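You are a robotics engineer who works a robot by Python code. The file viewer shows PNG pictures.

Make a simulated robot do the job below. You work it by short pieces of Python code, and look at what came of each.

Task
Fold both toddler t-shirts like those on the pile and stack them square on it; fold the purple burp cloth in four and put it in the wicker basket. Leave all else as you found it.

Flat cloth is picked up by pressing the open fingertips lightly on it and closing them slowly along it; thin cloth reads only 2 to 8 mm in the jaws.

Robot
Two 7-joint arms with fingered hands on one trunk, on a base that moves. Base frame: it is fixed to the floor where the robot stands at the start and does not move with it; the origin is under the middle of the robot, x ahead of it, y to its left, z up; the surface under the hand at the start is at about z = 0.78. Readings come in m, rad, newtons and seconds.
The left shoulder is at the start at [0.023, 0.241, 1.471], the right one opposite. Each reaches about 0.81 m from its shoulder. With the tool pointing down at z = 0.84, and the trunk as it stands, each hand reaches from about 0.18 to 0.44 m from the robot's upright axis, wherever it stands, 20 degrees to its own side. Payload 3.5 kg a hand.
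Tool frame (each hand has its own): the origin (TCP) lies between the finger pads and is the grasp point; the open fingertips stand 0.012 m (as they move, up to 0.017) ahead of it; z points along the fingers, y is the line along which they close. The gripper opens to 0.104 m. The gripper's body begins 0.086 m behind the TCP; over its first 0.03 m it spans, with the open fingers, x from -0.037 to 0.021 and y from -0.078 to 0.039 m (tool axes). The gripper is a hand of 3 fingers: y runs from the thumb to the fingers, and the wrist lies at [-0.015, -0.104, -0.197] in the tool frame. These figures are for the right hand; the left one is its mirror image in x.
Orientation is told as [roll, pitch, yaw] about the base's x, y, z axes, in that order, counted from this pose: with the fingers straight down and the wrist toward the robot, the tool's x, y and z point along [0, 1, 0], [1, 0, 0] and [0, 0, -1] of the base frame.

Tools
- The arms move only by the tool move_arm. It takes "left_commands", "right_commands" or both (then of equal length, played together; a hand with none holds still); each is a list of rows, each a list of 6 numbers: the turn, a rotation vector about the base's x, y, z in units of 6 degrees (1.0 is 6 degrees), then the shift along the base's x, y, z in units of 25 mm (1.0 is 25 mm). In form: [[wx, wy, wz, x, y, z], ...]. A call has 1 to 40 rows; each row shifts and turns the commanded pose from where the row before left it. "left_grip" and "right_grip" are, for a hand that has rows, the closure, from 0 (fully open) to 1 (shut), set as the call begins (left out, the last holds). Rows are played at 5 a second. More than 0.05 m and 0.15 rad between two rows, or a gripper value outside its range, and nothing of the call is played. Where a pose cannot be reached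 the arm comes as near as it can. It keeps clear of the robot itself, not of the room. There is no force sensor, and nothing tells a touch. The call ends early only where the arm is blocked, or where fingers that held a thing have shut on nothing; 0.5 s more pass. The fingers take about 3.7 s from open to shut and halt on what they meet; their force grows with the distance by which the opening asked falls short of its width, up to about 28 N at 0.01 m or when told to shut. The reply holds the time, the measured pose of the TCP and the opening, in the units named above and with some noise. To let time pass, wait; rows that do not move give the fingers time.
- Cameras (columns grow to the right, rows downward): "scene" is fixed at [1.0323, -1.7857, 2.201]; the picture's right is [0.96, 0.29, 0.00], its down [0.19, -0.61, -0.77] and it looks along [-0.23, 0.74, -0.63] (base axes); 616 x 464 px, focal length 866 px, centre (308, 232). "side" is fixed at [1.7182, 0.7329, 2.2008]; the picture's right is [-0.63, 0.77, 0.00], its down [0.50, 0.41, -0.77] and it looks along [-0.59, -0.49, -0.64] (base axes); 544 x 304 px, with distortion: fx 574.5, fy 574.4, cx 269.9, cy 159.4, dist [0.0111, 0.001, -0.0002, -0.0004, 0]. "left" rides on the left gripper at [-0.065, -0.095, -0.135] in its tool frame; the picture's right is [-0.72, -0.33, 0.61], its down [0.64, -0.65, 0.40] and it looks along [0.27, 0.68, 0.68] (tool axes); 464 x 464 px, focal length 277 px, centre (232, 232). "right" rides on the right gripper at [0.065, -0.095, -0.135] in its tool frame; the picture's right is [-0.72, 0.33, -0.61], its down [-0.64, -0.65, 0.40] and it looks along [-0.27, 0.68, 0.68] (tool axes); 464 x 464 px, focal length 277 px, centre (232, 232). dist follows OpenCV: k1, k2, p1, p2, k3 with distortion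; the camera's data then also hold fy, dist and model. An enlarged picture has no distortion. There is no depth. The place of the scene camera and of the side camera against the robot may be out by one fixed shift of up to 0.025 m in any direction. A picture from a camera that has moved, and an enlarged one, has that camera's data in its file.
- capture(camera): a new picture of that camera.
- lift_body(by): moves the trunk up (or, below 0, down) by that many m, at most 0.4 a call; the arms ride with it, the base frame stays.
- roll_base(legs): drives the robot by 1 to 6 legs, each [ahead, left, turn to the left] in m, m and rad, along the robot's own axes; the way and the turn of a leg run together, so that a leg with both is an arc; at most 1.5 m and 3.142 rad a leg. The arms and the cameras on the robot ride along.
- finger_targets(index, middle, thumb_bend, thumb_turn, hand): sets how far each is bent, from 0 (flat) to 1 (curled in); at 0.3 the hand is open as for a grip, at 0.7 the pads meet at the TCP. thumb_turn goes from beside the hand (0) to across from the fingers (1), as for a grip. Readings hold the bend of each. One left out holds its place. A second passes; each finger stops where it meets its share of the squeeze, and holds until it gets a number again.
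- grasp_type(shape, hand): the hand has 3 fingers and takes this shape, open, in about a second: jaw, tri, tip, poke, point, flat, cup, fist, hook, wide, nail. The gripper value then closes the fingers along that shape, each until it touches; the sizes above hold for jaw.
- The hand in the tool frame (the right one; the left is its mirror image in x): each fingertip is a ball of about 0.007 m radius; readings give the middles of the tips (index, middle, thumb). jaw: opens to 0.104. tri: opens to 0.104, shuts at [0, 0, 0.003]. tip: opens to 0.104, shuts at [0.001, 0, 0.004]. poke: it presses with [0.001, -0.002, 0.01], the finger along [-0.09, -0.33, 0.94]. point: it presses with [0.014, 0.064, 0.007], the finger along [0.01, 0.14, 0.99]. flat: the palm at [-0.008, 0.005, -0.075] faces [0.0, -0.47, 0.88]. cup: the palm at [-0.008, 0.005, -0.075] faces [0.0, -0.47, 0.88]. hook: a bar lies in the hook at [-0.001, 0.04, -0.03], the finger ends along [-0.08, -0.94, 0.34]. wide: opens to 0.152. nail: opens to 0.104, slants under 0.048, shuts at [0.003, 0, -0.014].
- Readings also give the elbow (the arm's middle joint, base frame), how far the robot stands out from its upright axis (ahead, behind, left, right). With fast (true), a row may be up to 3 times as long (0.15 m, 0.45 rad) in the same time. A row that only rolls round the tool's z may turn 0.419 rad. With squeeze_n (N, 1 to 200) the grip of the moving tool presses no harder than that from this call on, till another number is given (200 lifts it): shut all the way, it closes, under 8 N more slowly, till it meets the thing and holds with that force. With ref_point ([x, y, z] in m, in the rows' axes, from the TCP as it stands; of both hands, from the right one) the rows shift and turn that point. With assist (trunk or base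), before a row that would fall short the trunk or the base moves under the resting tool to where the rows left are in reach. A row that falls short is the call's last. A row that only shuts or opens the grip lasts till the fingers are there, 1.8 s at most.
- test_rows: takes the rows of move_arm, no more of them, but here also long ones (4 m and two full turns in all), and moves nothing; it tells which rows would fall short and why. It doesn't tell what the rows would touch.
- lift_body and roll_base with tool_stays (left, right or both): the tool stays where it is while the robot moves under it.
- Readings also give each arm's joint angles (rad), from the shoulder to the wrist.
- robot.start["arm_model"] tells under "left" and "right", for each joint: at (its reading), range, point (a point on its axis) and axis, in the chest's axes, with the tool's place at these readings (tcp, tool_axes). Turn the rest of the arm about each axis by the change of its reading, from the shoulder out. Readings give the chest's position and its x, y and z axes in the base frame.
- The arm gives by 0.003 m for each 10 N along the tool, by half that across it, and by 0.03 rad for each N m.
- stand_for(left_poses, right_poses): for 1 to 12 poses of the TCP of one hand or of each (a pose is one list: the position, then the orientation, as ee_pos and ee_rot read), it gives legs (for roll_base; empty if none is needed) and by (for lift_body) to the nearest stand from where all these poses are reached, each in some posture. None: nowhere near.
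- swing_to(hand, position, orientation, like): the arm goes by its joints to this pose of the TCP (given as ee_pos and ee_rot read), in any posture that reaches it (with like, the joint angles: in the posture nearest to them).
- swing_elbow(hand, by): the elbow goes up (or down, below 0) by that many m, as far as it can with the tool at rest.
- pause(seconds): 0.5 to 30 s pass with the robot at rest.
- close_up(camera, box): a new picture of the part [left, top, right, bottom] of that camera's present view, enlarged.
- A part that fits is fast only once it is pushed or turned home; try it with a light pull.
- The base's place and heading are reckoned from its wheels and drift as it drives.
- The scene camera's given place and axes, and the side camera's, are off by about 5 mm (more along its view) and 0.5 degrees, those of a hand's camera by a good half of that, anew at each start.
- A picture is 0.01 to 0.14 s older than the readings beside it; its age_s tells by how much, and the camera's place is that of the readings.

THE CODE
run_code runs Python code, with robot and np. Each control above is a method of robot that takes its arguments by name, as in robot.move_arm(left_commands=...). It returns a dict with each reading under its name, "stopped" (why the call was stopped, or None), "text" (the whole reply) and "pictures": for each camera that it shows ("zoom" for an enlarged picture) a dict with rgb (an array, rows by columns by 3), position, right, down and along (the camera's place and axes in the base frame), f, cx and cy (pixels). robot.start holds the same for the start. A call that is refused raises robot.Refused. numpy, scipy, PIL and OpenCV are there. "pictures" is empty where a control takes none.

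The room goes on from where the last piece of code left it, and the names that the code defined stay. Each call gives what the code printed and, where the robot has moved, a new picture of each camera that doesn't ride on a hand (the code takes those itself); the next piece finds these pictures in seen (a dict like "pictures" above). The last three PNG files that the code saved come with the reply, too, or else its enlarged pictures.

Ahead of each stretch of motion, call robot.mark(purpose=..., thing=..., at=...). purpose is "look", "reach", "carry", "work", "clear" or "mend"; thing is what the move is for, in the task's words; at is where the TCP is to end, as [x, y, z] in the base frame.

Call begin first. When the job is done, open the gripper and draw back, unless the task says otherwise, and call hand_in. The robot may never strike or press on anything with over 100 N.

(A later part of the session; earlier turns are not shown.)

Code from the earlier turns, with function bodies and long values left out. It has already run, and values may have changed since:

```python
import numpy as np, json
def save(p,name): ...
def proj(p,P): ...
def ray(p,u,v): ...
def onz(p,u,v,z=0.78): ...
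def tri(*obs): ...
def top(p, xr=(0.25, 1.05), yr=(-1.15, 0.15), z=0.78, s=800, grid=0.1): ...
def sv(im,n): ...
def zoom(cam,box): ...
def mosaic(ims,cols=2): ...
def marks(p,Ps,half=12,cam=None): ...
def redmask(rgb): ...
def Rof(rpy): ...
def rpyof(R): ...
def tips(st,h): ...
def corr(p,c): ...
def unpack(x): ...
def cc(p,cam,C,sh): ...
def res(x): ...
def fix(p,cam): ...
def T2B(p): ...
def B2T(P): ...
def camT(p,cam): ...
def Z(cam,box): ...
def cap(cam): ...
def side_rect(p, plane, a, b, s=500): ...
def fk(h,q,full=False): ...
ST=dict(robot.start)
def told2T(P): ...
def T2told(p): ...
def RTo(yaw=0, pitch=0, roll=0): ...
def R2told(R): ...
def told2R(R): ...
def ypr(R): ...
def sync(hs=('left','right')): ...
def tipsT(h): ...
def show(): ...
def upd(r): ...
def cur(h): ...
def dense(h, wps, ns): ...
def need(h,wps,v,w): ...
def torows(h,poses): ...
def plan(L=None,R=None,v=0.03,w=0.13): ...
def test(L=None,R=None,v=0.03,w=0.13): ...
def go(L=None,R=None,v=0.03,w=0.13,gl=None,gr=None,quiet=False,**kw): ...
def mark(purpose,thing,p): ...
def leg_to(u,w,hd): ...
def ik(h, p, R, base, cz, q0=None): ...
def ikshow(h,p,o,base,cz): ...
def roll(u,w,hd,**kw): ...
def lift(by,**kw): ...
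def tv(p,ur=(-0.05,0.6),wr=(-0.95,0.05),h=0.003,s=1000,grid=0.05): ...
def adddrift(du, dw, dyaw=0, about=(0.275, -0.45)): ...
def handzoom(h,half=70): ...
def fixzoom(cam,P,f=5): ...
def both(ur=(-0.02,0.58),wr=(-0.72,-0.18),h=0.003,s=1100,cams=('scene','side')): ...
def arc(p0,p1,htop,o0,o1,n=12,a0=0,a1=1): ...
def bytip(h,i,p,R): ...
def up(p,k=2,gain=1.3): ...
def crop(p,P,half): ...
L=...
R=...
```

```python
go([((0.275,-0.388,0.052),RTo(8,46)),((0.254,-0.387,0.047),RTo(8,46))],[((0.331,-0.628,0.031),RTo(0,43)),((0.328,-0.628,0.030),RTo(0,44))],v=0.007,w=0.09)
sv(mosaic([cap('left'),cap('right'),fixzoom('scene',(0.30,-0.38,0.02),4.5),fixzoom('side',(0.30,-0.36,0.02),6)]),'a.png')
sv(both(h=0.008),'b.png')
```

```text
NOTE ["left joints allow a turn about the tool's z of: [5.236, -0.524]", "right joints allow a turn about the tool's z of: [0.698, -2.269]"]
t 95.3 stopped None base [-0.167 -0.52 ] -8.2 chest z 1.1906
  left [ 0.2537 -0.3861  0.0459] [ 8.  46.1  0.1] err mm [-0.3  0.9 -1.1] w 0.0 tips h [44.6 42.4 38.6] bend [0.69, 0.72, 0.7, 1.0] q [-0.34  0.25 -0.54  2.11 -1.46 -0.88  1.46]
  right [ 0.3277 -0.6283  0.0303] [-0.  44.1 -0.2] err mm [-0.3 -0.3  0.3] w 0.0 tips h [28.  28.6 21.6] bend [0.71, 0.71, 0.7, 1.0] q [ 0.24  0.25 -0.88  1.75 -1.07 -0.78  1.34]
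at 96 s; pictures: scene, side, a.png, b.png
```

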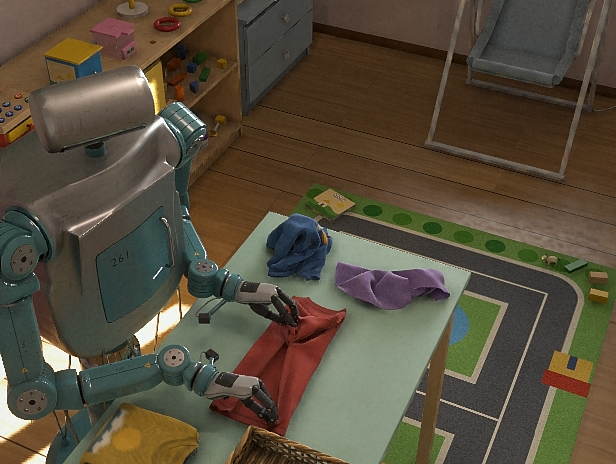

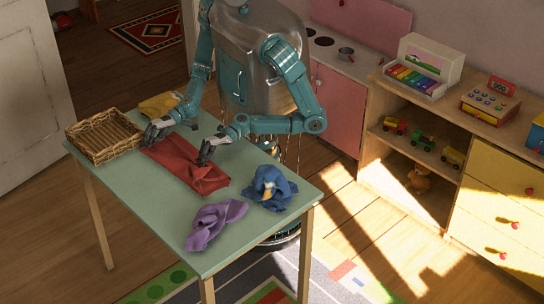

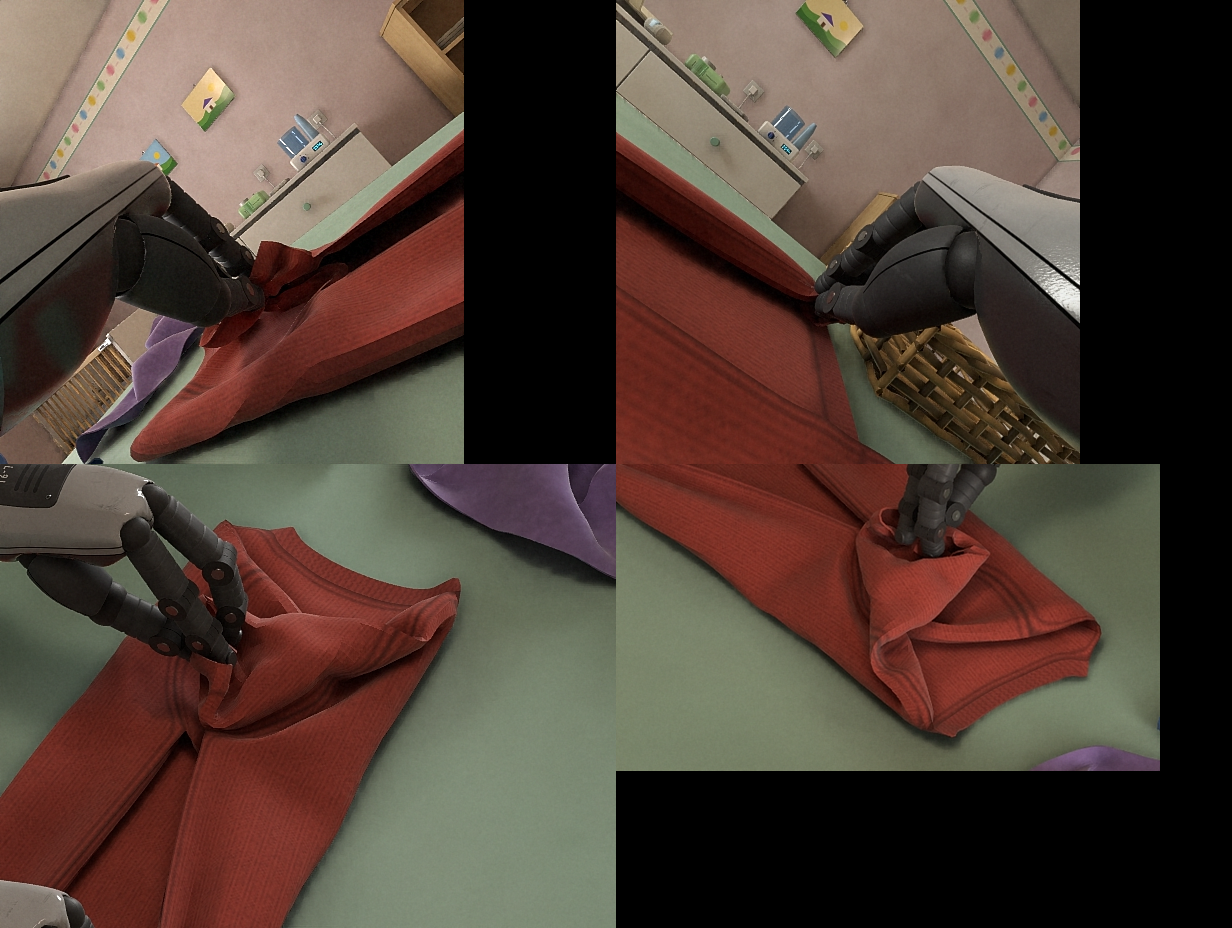

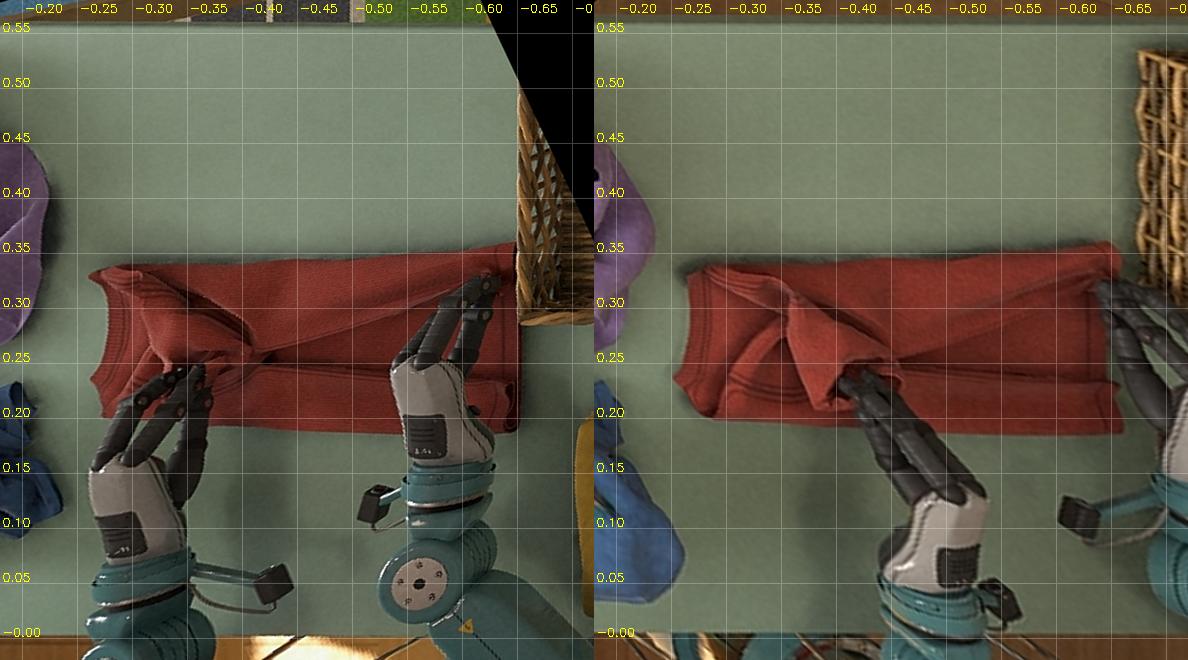

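```python
go([((0.27,-0.388,0.062),RTo(8,44)),((0.30,-0.39,0.072),RTo(6,40)),((0.335,-0.391,0.07),RTo(4,34))],[((0.331,-0.628,0.032),RTo(0,42)),((0.334,-0.628,0.033),RTo(0,41)),((0.337,-0.628,0.033),RTo(0,40))],v=0.009,w=0.09)
sv(mosaic([cap('left'),cap('right'),fixzoom('scene',(0.30,-0.38,0.02),4.5),fixzoom('side',(0.30,-0.36,0.02),6)]),'a.png')
sv(both(h=0.008),'b.png')
```

```text
NOTE ["left joints allow a turn about the tool's z of: [5.585, -0.349]", "right joints allow a turn about the tool's z of: [0.524, -2.094]"]
t 98.9 stopped None base [-0.167 -0.52 ] -8.2 chest z 1.1904
  left [ 0.334  -0.391   0.0689] [ 3.9 34.1  0.2] err mm [-1.   0.  -1.1] w 0.0 tips h [66.7 64.9 62.4] bend [0.69, 0.72, 0.7, 1.0] q [-0.03  0.26 -0.44  2.16 -0.72 -0.98  0.9 ]
  right [ 0.3365 -0.6286  0.0332] [ 0.2 40.3 -0.5] err mm [-0.5 -0.6  0.2] w 0.0 tips h [31.1 31.3 24.8] bend [0.71, 0.71, 0.7, 1.0] q [ 0.29  0.26 -0.89  1.77 -0.89 -0.83  1.22]
at 99 s; pictures: scene, side, a.png, b.png
```

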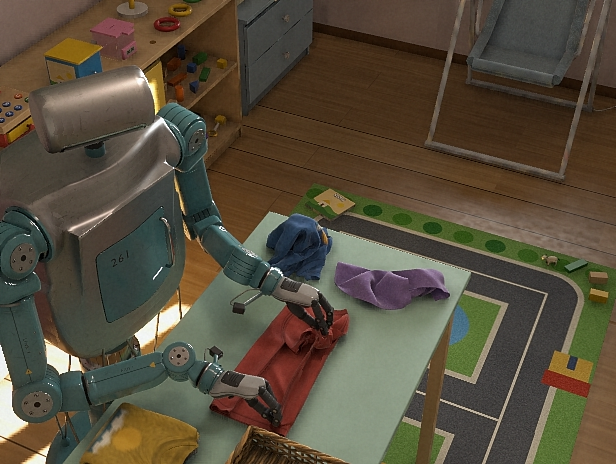

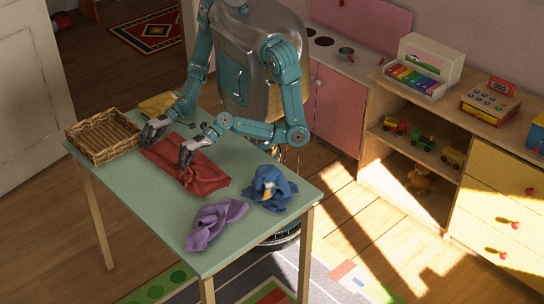

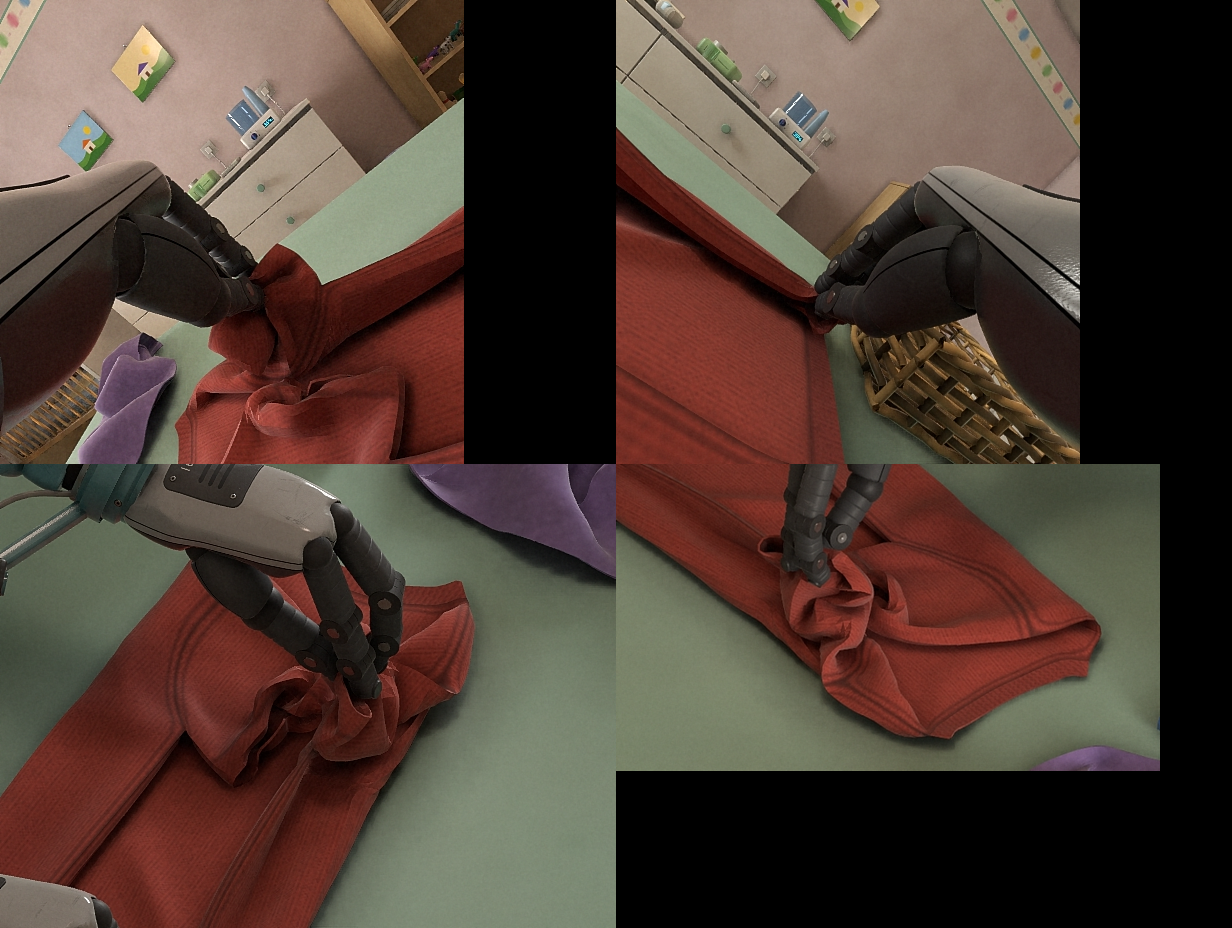

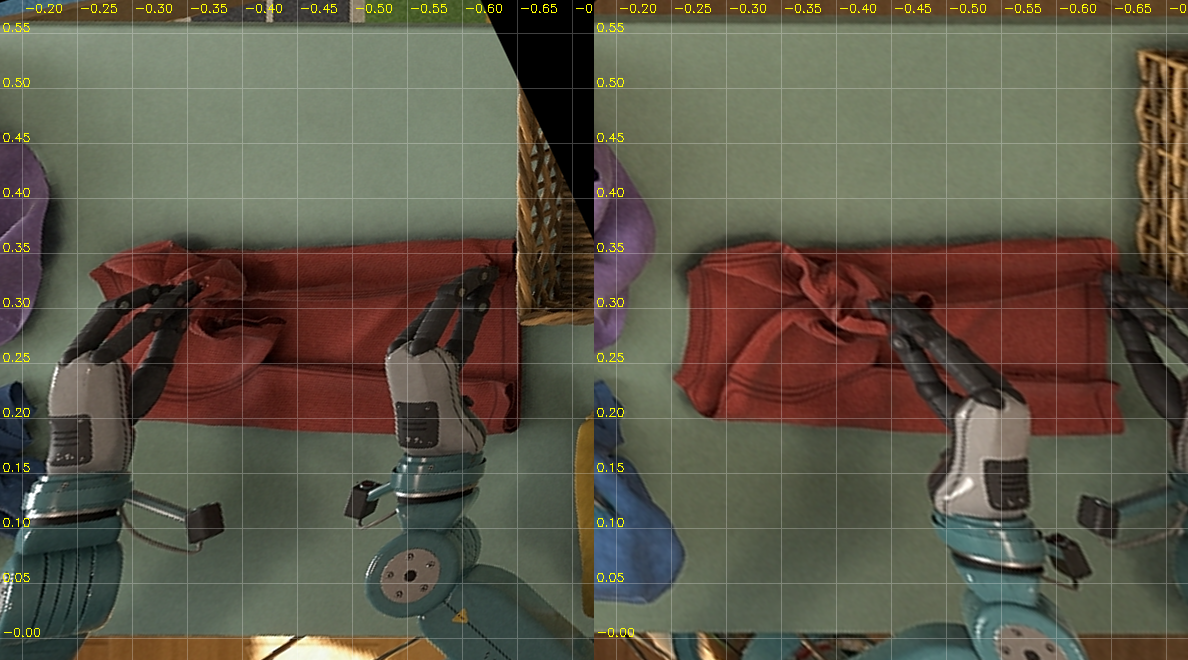

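```python
mark('mend','red t-shirt',(0.47,-0.392,0.022))
L=[((0.355,-0.39,0.092),RTo(0,22)),((0.40,-0.39,0.082),RTo(-8,8)),((0.44,-0.39,0.052),RTo(-16,-6)),((0.47,-0.392,0.023),RTo(-22,-16))]
R=[((0.352,-0.628,0.044),RTo(0,28)),((0.372,-0.628,0.042),RTo(0,14)),((0.388,-0.628,0.031),RTo(0,2)),((0.398,-0.628,0.02),RTo(0,-8))]
go(L,R,v=0.014,w=0.09,quiet=True)
go([((0.472,-0.393,0.027),RTo(-22,-14)),((0.476,-0.394,0.033),RTo(-22,-10)),((0.482,-0.396,0.06),RTo(-22,-4))],None,v=[0.002,0.003,0.009],gl=0.74)
sv(mosaic([cap('left'),cap('right'),fixzoom('scene',(0.42,-0.37,0.02),5),fixzoom('side',(0.42,-0.36,0.02),6)]),'a.png')
sv(both(h=0.006),'b.png')
```

```text
NOTE ["left joints allow a turn about the tool's z of: [0.698, -1.222]", "right joints allow a turn about the tool's z of: [1.047, -1.222]"]
NOTE ["left joints allow a turn about the tool's z of: [1.047, -1.745]"]
t 104.8 stopped None base [-0.167 -0.52 ] -8.2 chest z 1.1908
  left [ 0.4807 -0.3955  0.0588] [-21.9  -4.    0.3] err mm [-1.3  0.5 -1.2] w 0.0286 tips h [53.  53.4 57.3] bend [0.6, 0.59, 0.59, 1.0] q [ 0.83  0.3  -0.39  1.33  0.45 -1.31  0.06]
  right [ 0.398  -0.6285  0.0203] [ 0.1 -7.9 -0.3] err mm [ 0.  -0.5  0.3] w 0.0 tips h [17.5 16.1 18.5] bend [0.71, 0.71, 0.7, 1.0] q [ 0.85  0.   -0.73  1.25  0.19 -1.36  0.56]
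at 105 s; pictures: scene, side, a.png, b.png
```

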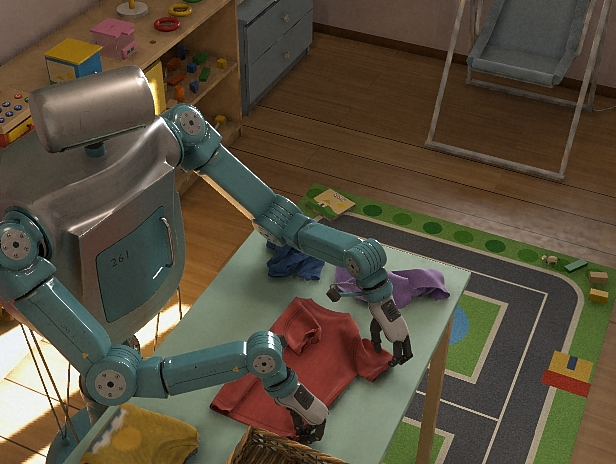

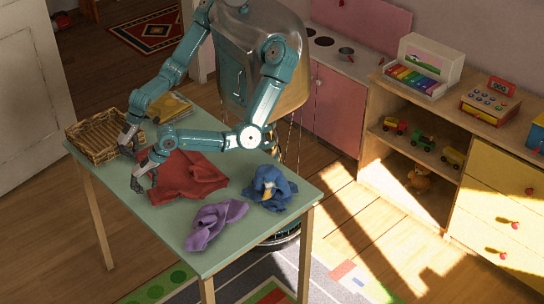

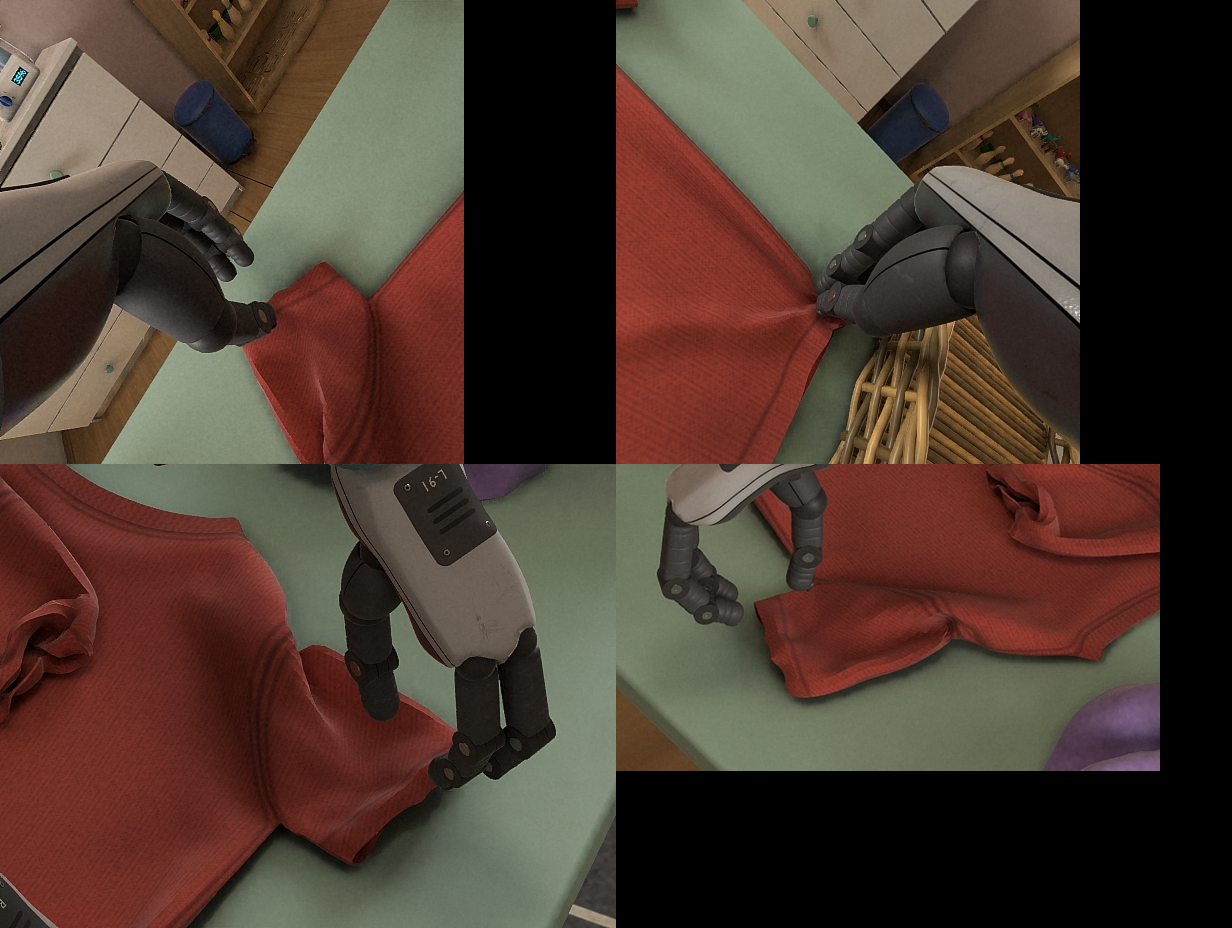

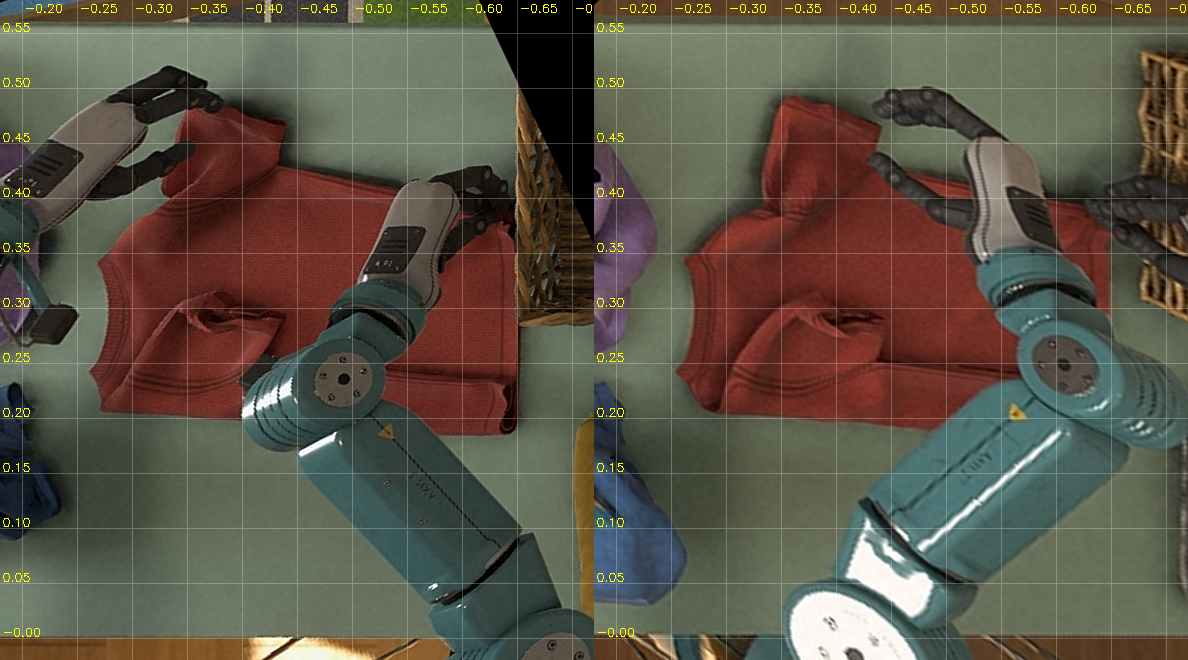

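```python
a=fixzoom('scene',(0.45,-0.38,0.01),6);b=fixzoom('side',(0.45,-0.38,0.01),6);c=Z('left',[220,240,400,464]);
A=up(crop(a,(0.455,-0.385,0.01),150));B=up(crop(b,(0.45,-0.385,0.01),150));C=up(c,1.3)
sv(mosaic([A,B,C,tv(b,(0.36,0.52),(-0.46,-0.3),0.012,3700)]),'a.png')
```

```text
at 105 s; pictures: a.png
```

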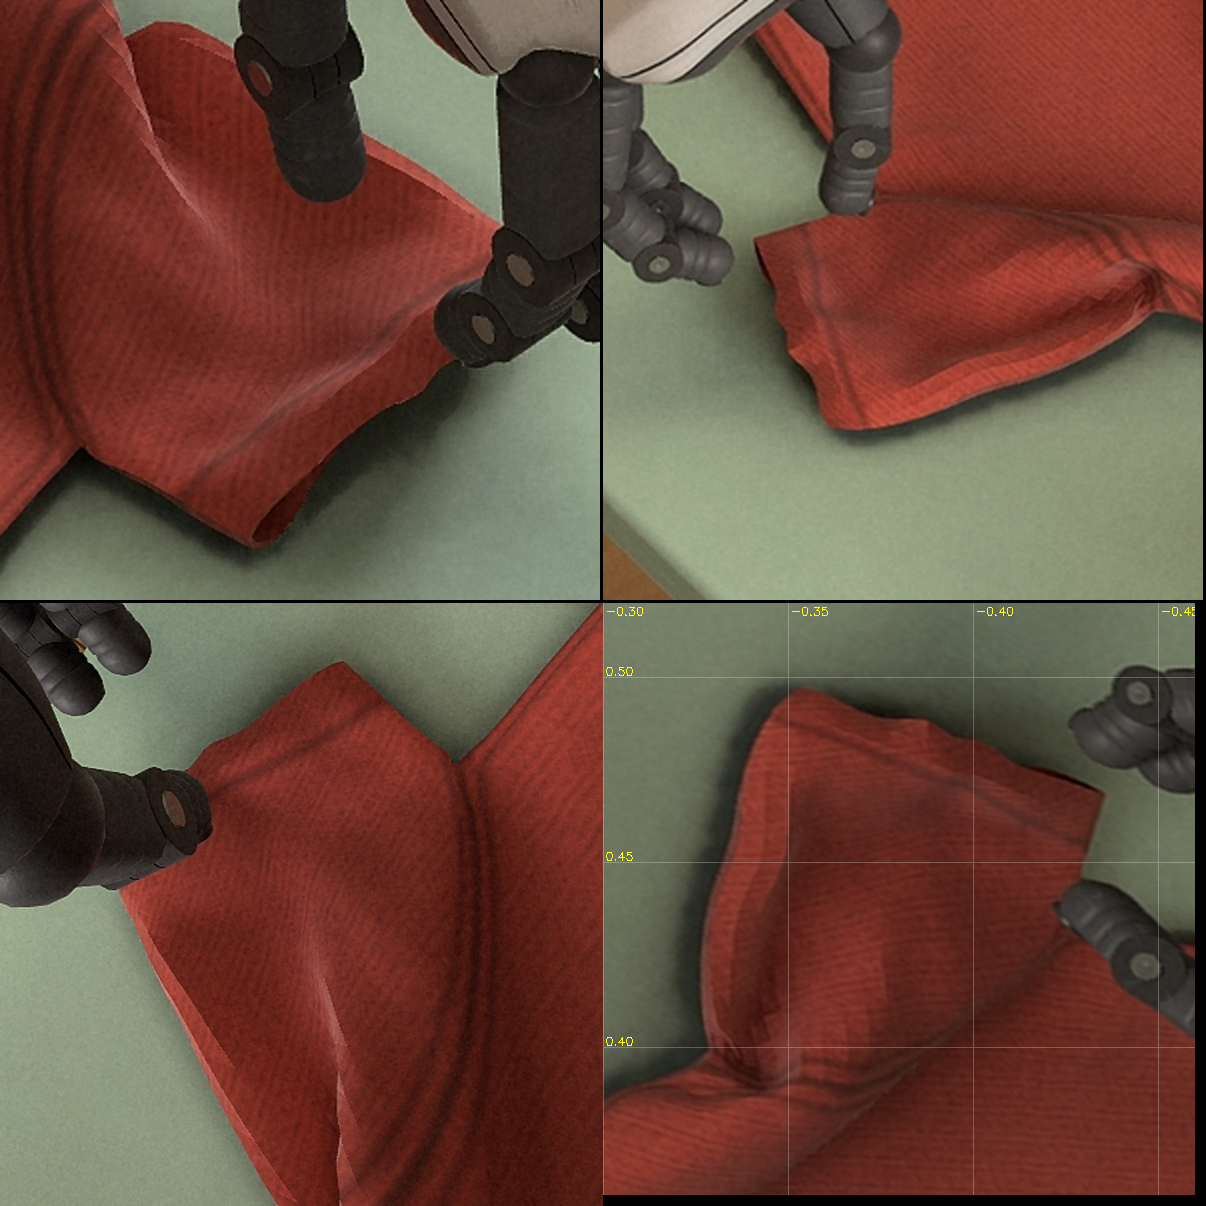

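```python
def epi(p,u,v,hs=(0.0,0.01,0.02,0.03)):
    return np.array([onz(p,u,v,h) for h in hs]).round(4)
print('S2b',tri((A,258,545),(B,152,240)))
print('seam side', epi(B,370,398), 'seam scene',epi(A,400,150), 'seam left',epi(C,170,385),sep='\n')
sv(np.hstack([tv(x,(0.36,0.52),(-0.44,-0.3),0.012,2800) for x in(a,b,c)]),'a.png')
for y,ro in((55,0),(45,0),(55,-8),(55,8)): ikshow('left',(0.459,-0.341,0.0125),(y,-2,ro),(-0.167,-0.52,-8.2),1.19)
L=[((0.465,-0.36,0.06),RTo(20,-3)),((0.459,-0.341,0.045),RTo(50,-2)),((0.459,-0.341,0.0125),RTo(50,-2))]
t=test(L,None)
```

```text
S2b (array([ 0.46734291, -0.43945096,  0.00706887]), [np.float64(0.0011679260987505324), np.float64(0.0011679260987505578)])
seam side
[[ 0.4535 -0.3459  0.    ]
 [ 0.4586 -0.3367  0.01  ]
 [ 0.4636 -0.3274  0.02  ]
 [ 0.4687 -0.3182  0.03  ]]
seam scene
[[ 0.4553 -0.3333  0.    ]
 [ 0.458  -0.3422  0.01  ]
 [ 0.4608 -0.3512  0.02  ]
 [ 0.4636 -0.3602  0.03  ]]
seam left
[[ 0.4624 -0.3373  0.    ]
 [ 0.4582 -0.3417  0.01  ]
 [ 0.454  -0.346   0.02  ]
 [ 0.4498 -0.3504  0.03  ]]
left (0.459, -0.341, 0.0125) (55, -2, 0) err 0.0mm 0.0deg [ 0.88  0.11 -0.55  0.81 -0.12 -1.49  1.44] elbow [ 0.27  0.26 -0.17] wrist [ 0.54  0.19 -0.2 ]
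left (0.459, -0.341, 0.0125) (45, -2, 0) err 0.0mm 0.0deg [ 0.81  0.16 -0.55  0.94 -0.09 -1.44  1.28] elbow [ 0.25  0.27 -0.19] wrist [ 0.52  0.2  -0.2 ]
left (0.459, -0.341, 0.0125) (55, -2, -8) err 0.0mm 0.0deg [ 0.76  0.18 -0.54  1.03 -0.1  -1.46  1.51] elbow [ 0.24  0.28 -0.2 ] wrist [ 0.51  0.2  -0.2 ]
left (0.459, -0.341, 0.0125) (55, -2, 8) err 0.0mm 0.0deg [ 1.05 -0.02 -0.51  0.4  -0.2  -1.4   1.37] elbow [ 0.29  0.22 -0.13] wrist [ 0.56  0.17 -0.2 ]
TEST 13 every row is in reach
left fingertips at the last pose, as now bent (base frame): [[0.827, -0.457, 0.786], [0.815, -0.444, 0.786], [0.791, -0.481, 0.788]]
at 105 s; pictures: scene, side, a.png
```

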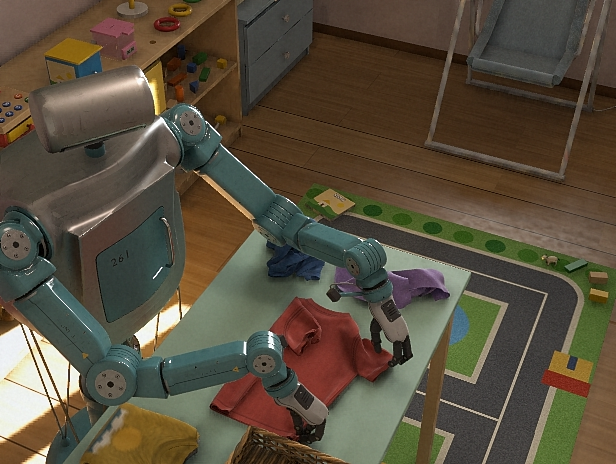

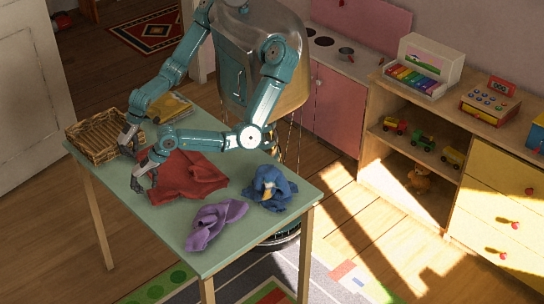

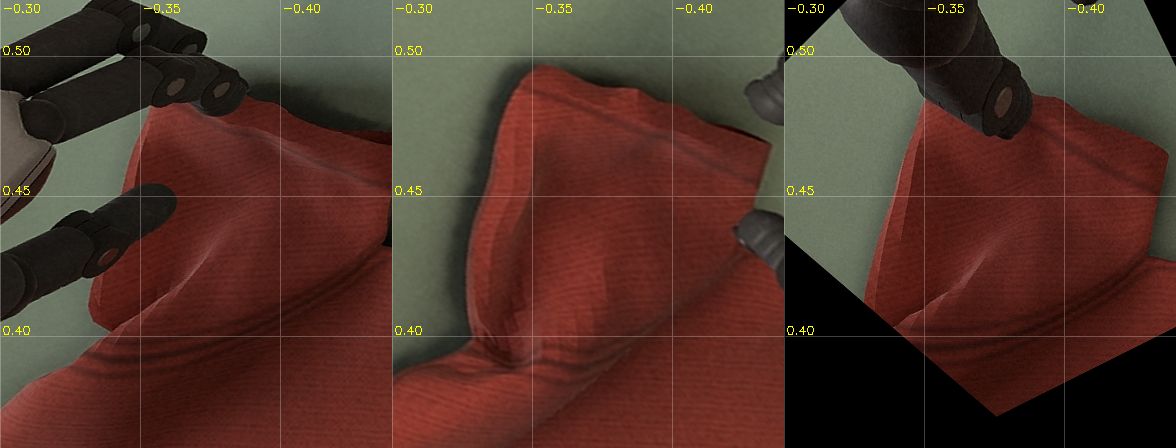

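```python
def nv(y): return np.array([np.cos(np.radians(y)),np.sin(np.radians(y)),0])
P=np.array((0.463,-0.343,0.0125))
mark('mend','red t-shirt',P)
L=[((0.467,-0.36,0.06),RTo(25,-3)),(P+[0,0,0.03],RTo(60,-2)),(P+[0,0,0.007],RTo(60,-2)),(P,RTo(60,-2))]
t=test(L,None)
go(L,None,v=[0.015,0.015,0.009,0.003],gl=0.72)
a=handzoom('left',50)
pl=P-0.012*nv(60)
go([(pl,RTo(60,-2))]*4,None,v=0.0025,gl=1)
print(ST['left_fingertips'])
b=handzoom('left',50)
go([(pl+[0.008,0,0.014],RTo(58,-2)),(pl+[0.032,0.002,0.018],RTo(50,-2))],None,v=0.006)
sv(mosaic([a,b,fixzoom('scene',(0.44,-0.36,0.02),5),fixzoom('side',(0.44,-0.36,0.02),6)]),'a.png')
sv(both(h=0.006),'b.png')
```

```text
TEST 14 every row is in reach
left fingertips at the last pose, as now bent (base frame): [[0.829, -0.456, 0.786], [0.815, -0.445, 0.786], [0.798, -0.486, 0.788]]
NOTE ["left joints allow a turn about the tool's z of: [2.443, -0.524]"]
t 108.9 stopped None base [-0.167 -0.52 ] -8.2 chest z 1.1904
  left [ 0.462  -0.3423  0.0133] [60.  -1.7 -0.1] err mm [-1.   0.7  0.8] w 0.0307 tips h [ 7.8  9.  10.7] bend [0.59, 0.59, 0.58, 1.0] q [ 0.82  0.11 -0.42  1.14 -0.28 -1.68  1.43]
  right [ 0.3975 -0.6285  0.02  ] [ 0.1 -7.8 -0.3] err mm [-0.5 -0.5  0. ] w 0.0 tips h [17.2 15.8 18.2] bend [0.71, 0.71, 0.7, 1.0] q [ 0.85  0.   -0.73  1.25  0.19 -1.36  0.56]
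NOTE ["left joints allow a turn about the tool's z of: [2.618, -0.524]"]
t 111.0 stopped None base [-0.167 -0.52 ] -8.2 chest z 1.1903
  left [ 0.456  -0.3535  0.0138] [59.9 -1.8 -0.2] err mm [-1.  -0.1  1.3] w 0.0 tips h [9.2 8.2 9. ] bend [0.7, 0.71, 0.7, 1.0] q [ 0.81  0.09 -0.42  1.17 -0.29 -1.7   1.44]
  right [ 0.3974 -0.6288  0.02  ] [ 0.1 -7.9 -0.3] err mm [-0.6 -0.8  0. ] w 0.0 tips h [17.2 15.8 18.2] bend [0.71, 0.71, 0.7, 1.0] q [ 0.85  0.   -0.73  1.26  0.19 -1.36  0.56]
[[-0.0066, 0.003, 0.0045], [0.0108, 0.0022, 0.0055], [0.0012, -0.0066, 0.005]]
NOTE ["left joints allow a turn about the tool's z of: [2.094, -0.524]"]
t 113.0 stopped None base [-0.167 -0.52 ] -8.2 chest z 1.1903
  left [ 0.4873 -0.3508  0.0295] [50.2 -2.1  0.1] err mm [-1.7  0.5 -1. ] w 0.0 tips h [24.9 23.9 27.3] bend [0.7, 0.71, 0.7, 1.0] q [ 0.88  0.12 -0.43  1.1  -0.22 -1.6   1.28]
  right [ 0.3976 -0.6285  0.02  ] [ 0.1 -7.9 -0.3] err mm [-0.4 -0.5  0. ] w 0.0 tips h [17.2 15.8 18.2] bend [0.71, 0.71, 0.7, 1.0] q [ 0.85  0.   -0.73  1.26  0.19 -1.36  0.56]
at 113 s; pictures: scene, side, a.png, b.png
```

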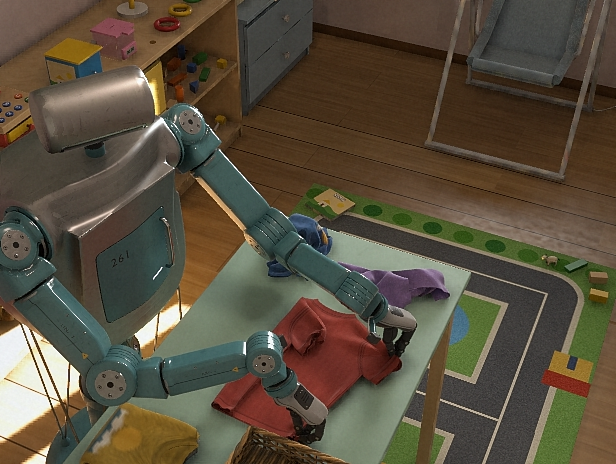

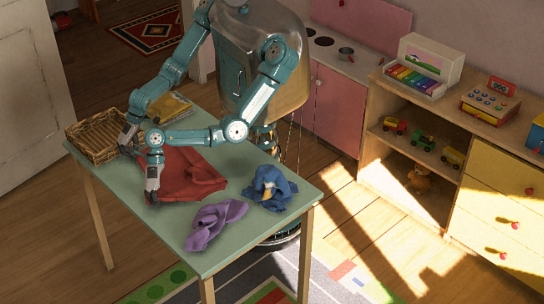

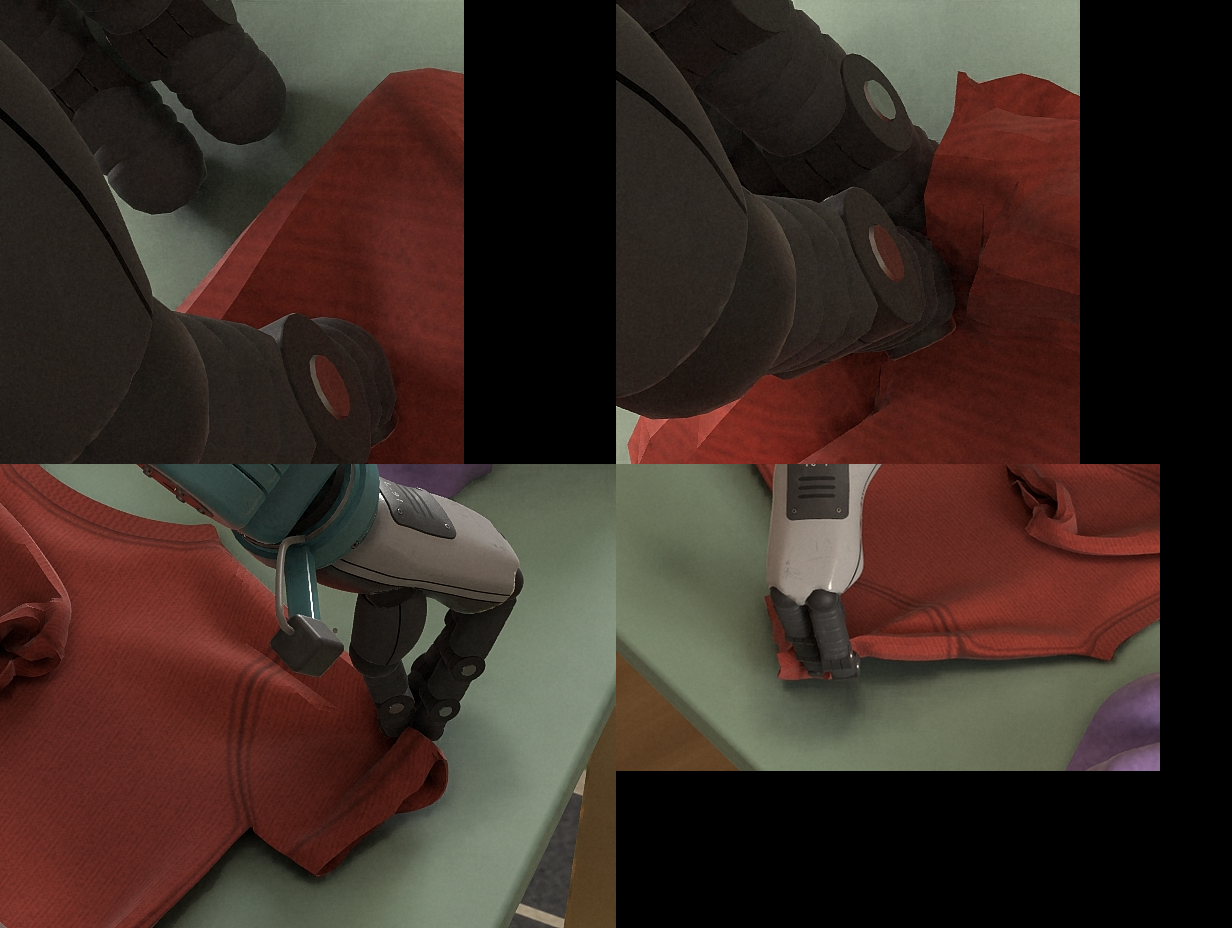

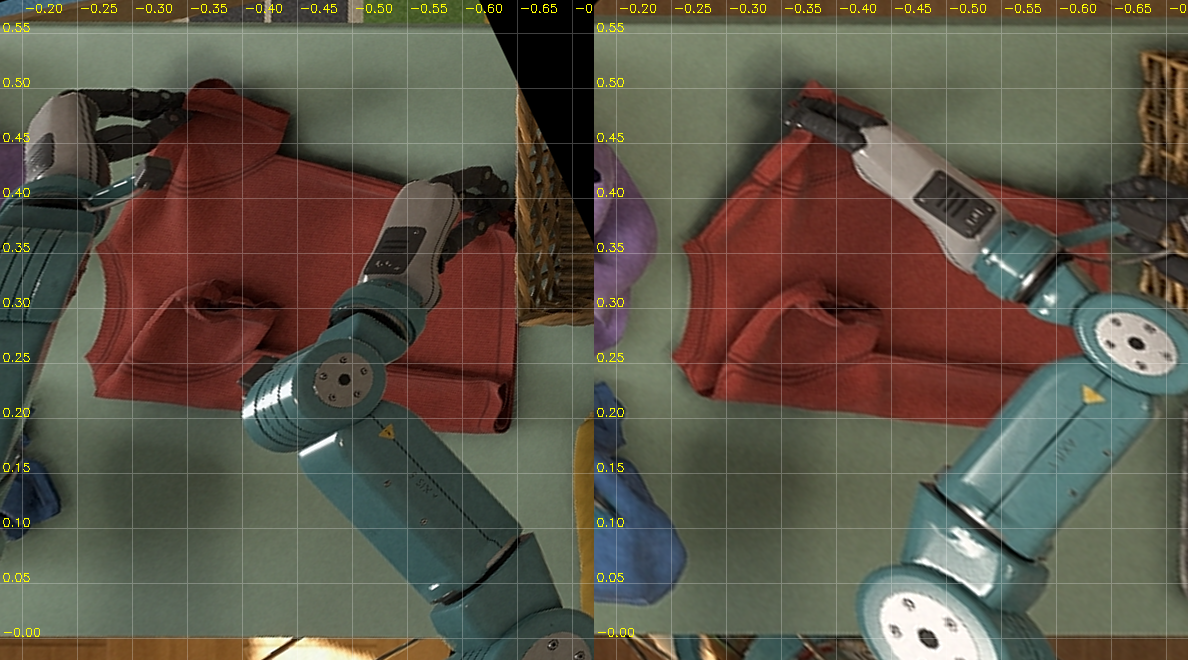

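```python
mark('work','red t-shirt',(0.297,-0.336,0.048))
L=[((0.462,-0.349,0.06),RTo(35,4,-12)),((0.425,-0.346,0.081),RTo(15,10,-22)),((0.385,-0.343,0.087),RTo(-5,15,-25)),((0.345,-0.34,0.079),RTo(-22,19,-20)),((0.315,-0.337,0.062),RTo(-36,23,-10)),((0.298,-0.336,0.049),RTo(-45,26,-3))]
R=[((0.392,-0.628,0.028),RTo(0,-1)),((0.38,-0.627,0.036),RTo(1,10)),((0.366,-0.626,0.039),RTo(2,21)),((0.353,-0.625,0.038),RTo(3,30)),((0.342,-0.624,0.035),RTo(4,37)),((0.335,-0.623,0.031),RTo(5,42))]
t=test(L,R,v=0.014,w=0.11)
if 'every row' in t['text']:
    go(L,R,v=0.014,w=0.11)
    sv(mosaic([cap('left'),cap('right'),fixzoom('scene',(0.31,-0.36,0.02),4.5),fixzoom('side',(0.31,-0.36,0.02),6)]),'a.png')
    sv(both(h=0.008),'b.png')
```

```text
TEST 20 every row is in reach
left fingertips at the last pose, as now bent (base frame): [[0.645, -0.447, 0.825], [0.659, -0.436, 0.823], [0.646, -0.435, 0.821]]
right fingertips at the last pose, as now bent (base frame): [[0.649, -0.724, 0.808], [0.651, -0.739, 0.809], [0.643, -0.73, 0.803]]
NOTE ["left joints allow a turn about the tool's z of: [0.0, -1.571]", "right joints allow a turn about the tool's z of: [0.524, -2.094]"]
t 117.7 stopped None base [-0.167 -0.52 ] -8.2 chest z 1.1905
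  left [ 0.2966 -0.3363  0.0478] [-45.2  26.   -3.1] err mm [-1.4 -0.3 -1.2] w 0.0 tips h [45.8 43.3 41.4] bend [0.7, 0.71, 0.7, 1.0] q [ 0.18  1.25 -0.69  2.03  0.91 -0.09  0.1 ]
  right [ 0.3349 -0.6236  0.0312] [ 4.8 41.9  0. ] err mm [-0.1 -0.6  0.2] w 0.0 tips h [29.5 30.5 24.4] bend [0.71, 0.71, 0.7, 1.0] q [ 0.25  0.26 -0.83  1.77 -0.9  -0.68  1.2 ]
at 118 s; pictures: scene, side, a.png, b.png
```

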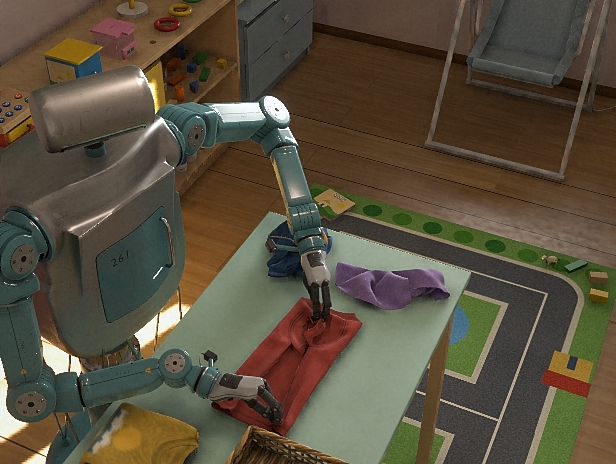

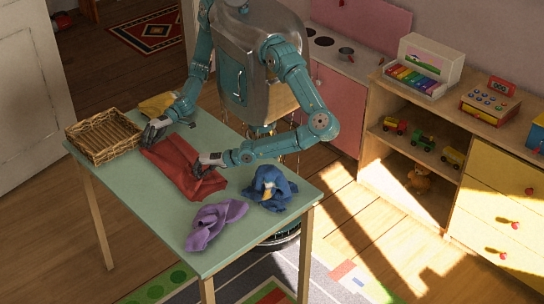

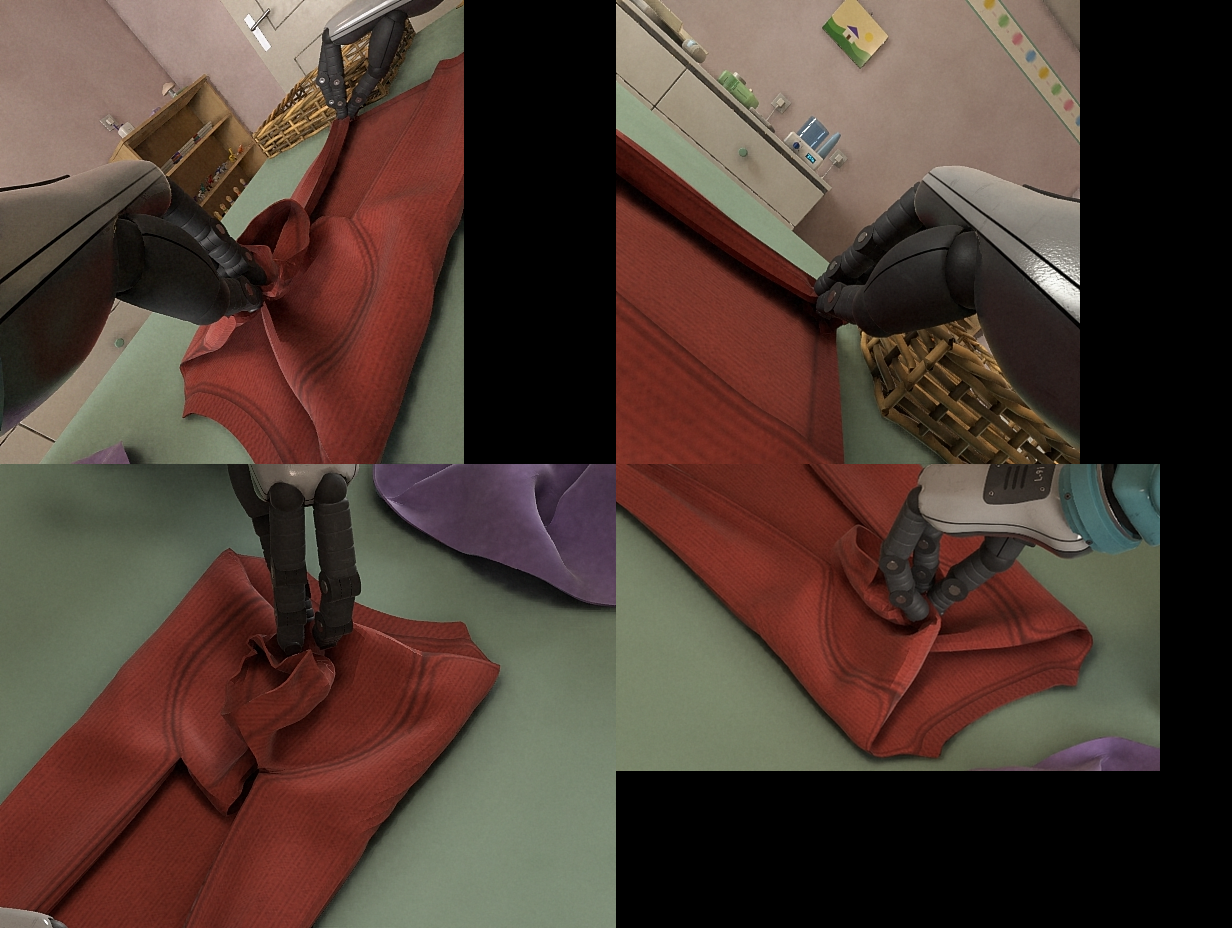

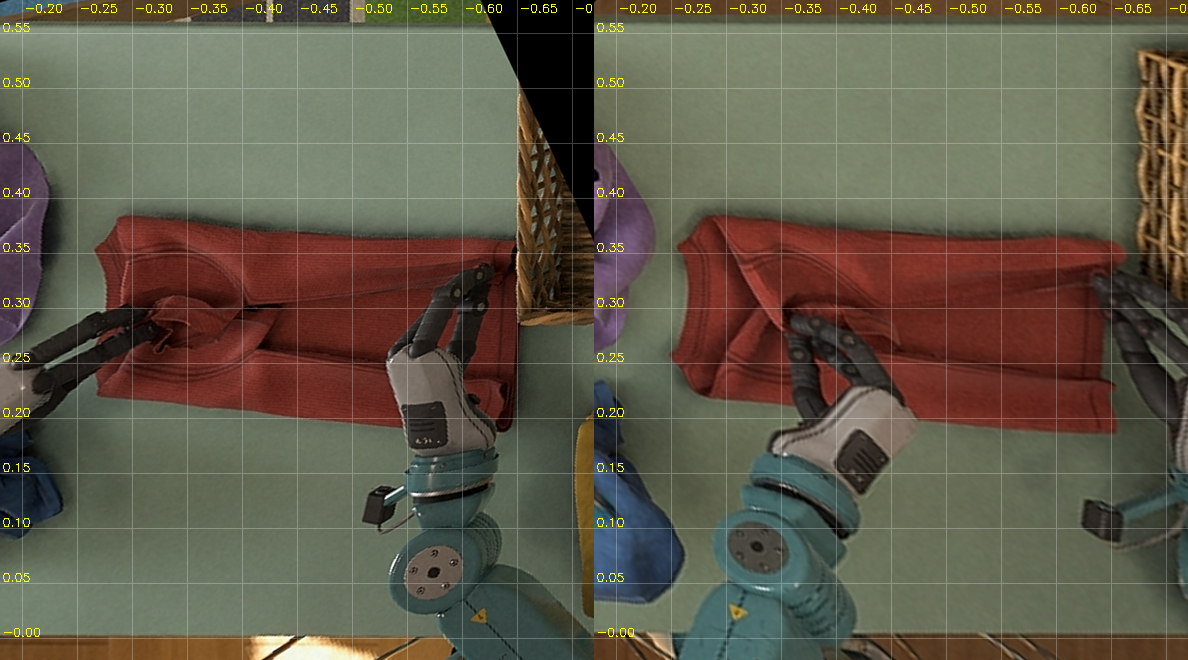

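```python
mark('clear','red t-shirt',(0.25,-0.30,0.09))
L=[((0.293,-0.332,0.053),RTo(-45,26,-3)),((0.287,-0.328,0.056),RTo(-45,24,-3)),((0.268,-0.315,0.07),RTo(-42,16,0)),((0.25,-0.305,0.095),RTo(-35,6,0))]
R=[((0.336,-0.623,0.035),RTo(5,40)),((0.334,-0.623,0.038),RTo(5,37)),((0.312,-0.623,0.046),RTo(4,28)),((0.29,-0.622,0.075),RTo(3,14))]
go(L,R,v=[0.002,0.003,0.008,0.013],gl=0.78,gr=0.8)
sv(mosaic([cap('left'),cap('right'),fixzoom('scene',(0.30,-0.45,0.02),3),fixzoom('side',(0.30,-0.42,0.02),4.5)]),'a.png')
sv(both(h=0.008),'b.png')
```

```text
NOTE ["left joints allow a turn about the tool's z of: [3.84, -0.349]", "right joints allow a turn about the tool's z of: [0.698, -4.363]"]
t 121.2 stopped None base [-0.167 -0.52 ] -8.2 chest z 1.1911
  left [ 0.2476 -0.3047  0.0938] [-35.    6.    0.1] err mm [-2.4  0.3 -1.2] w 0.0248 tips h [91.7 91.4 89.3] bend [0.61, 0.61, 0.6, 1.0] q [-0.14  1.31 -0.17  2.4   0.7  -0.79  0.54]
  right [ 0.2896 -0.6221  0.075 ] [ 3.2 14.3 -0.1] err mm [-0.4 -0.1  0. ] w 0.021 tips h [75.6 75.3 67.4] bend [0.62, 0.62, 0.61, 1.0] q [ 0.45  0.25 -0.84  2.08 -0.18 -1.4   0.71]
at 121 s; pictures: scene, side, a.png, b.png
```

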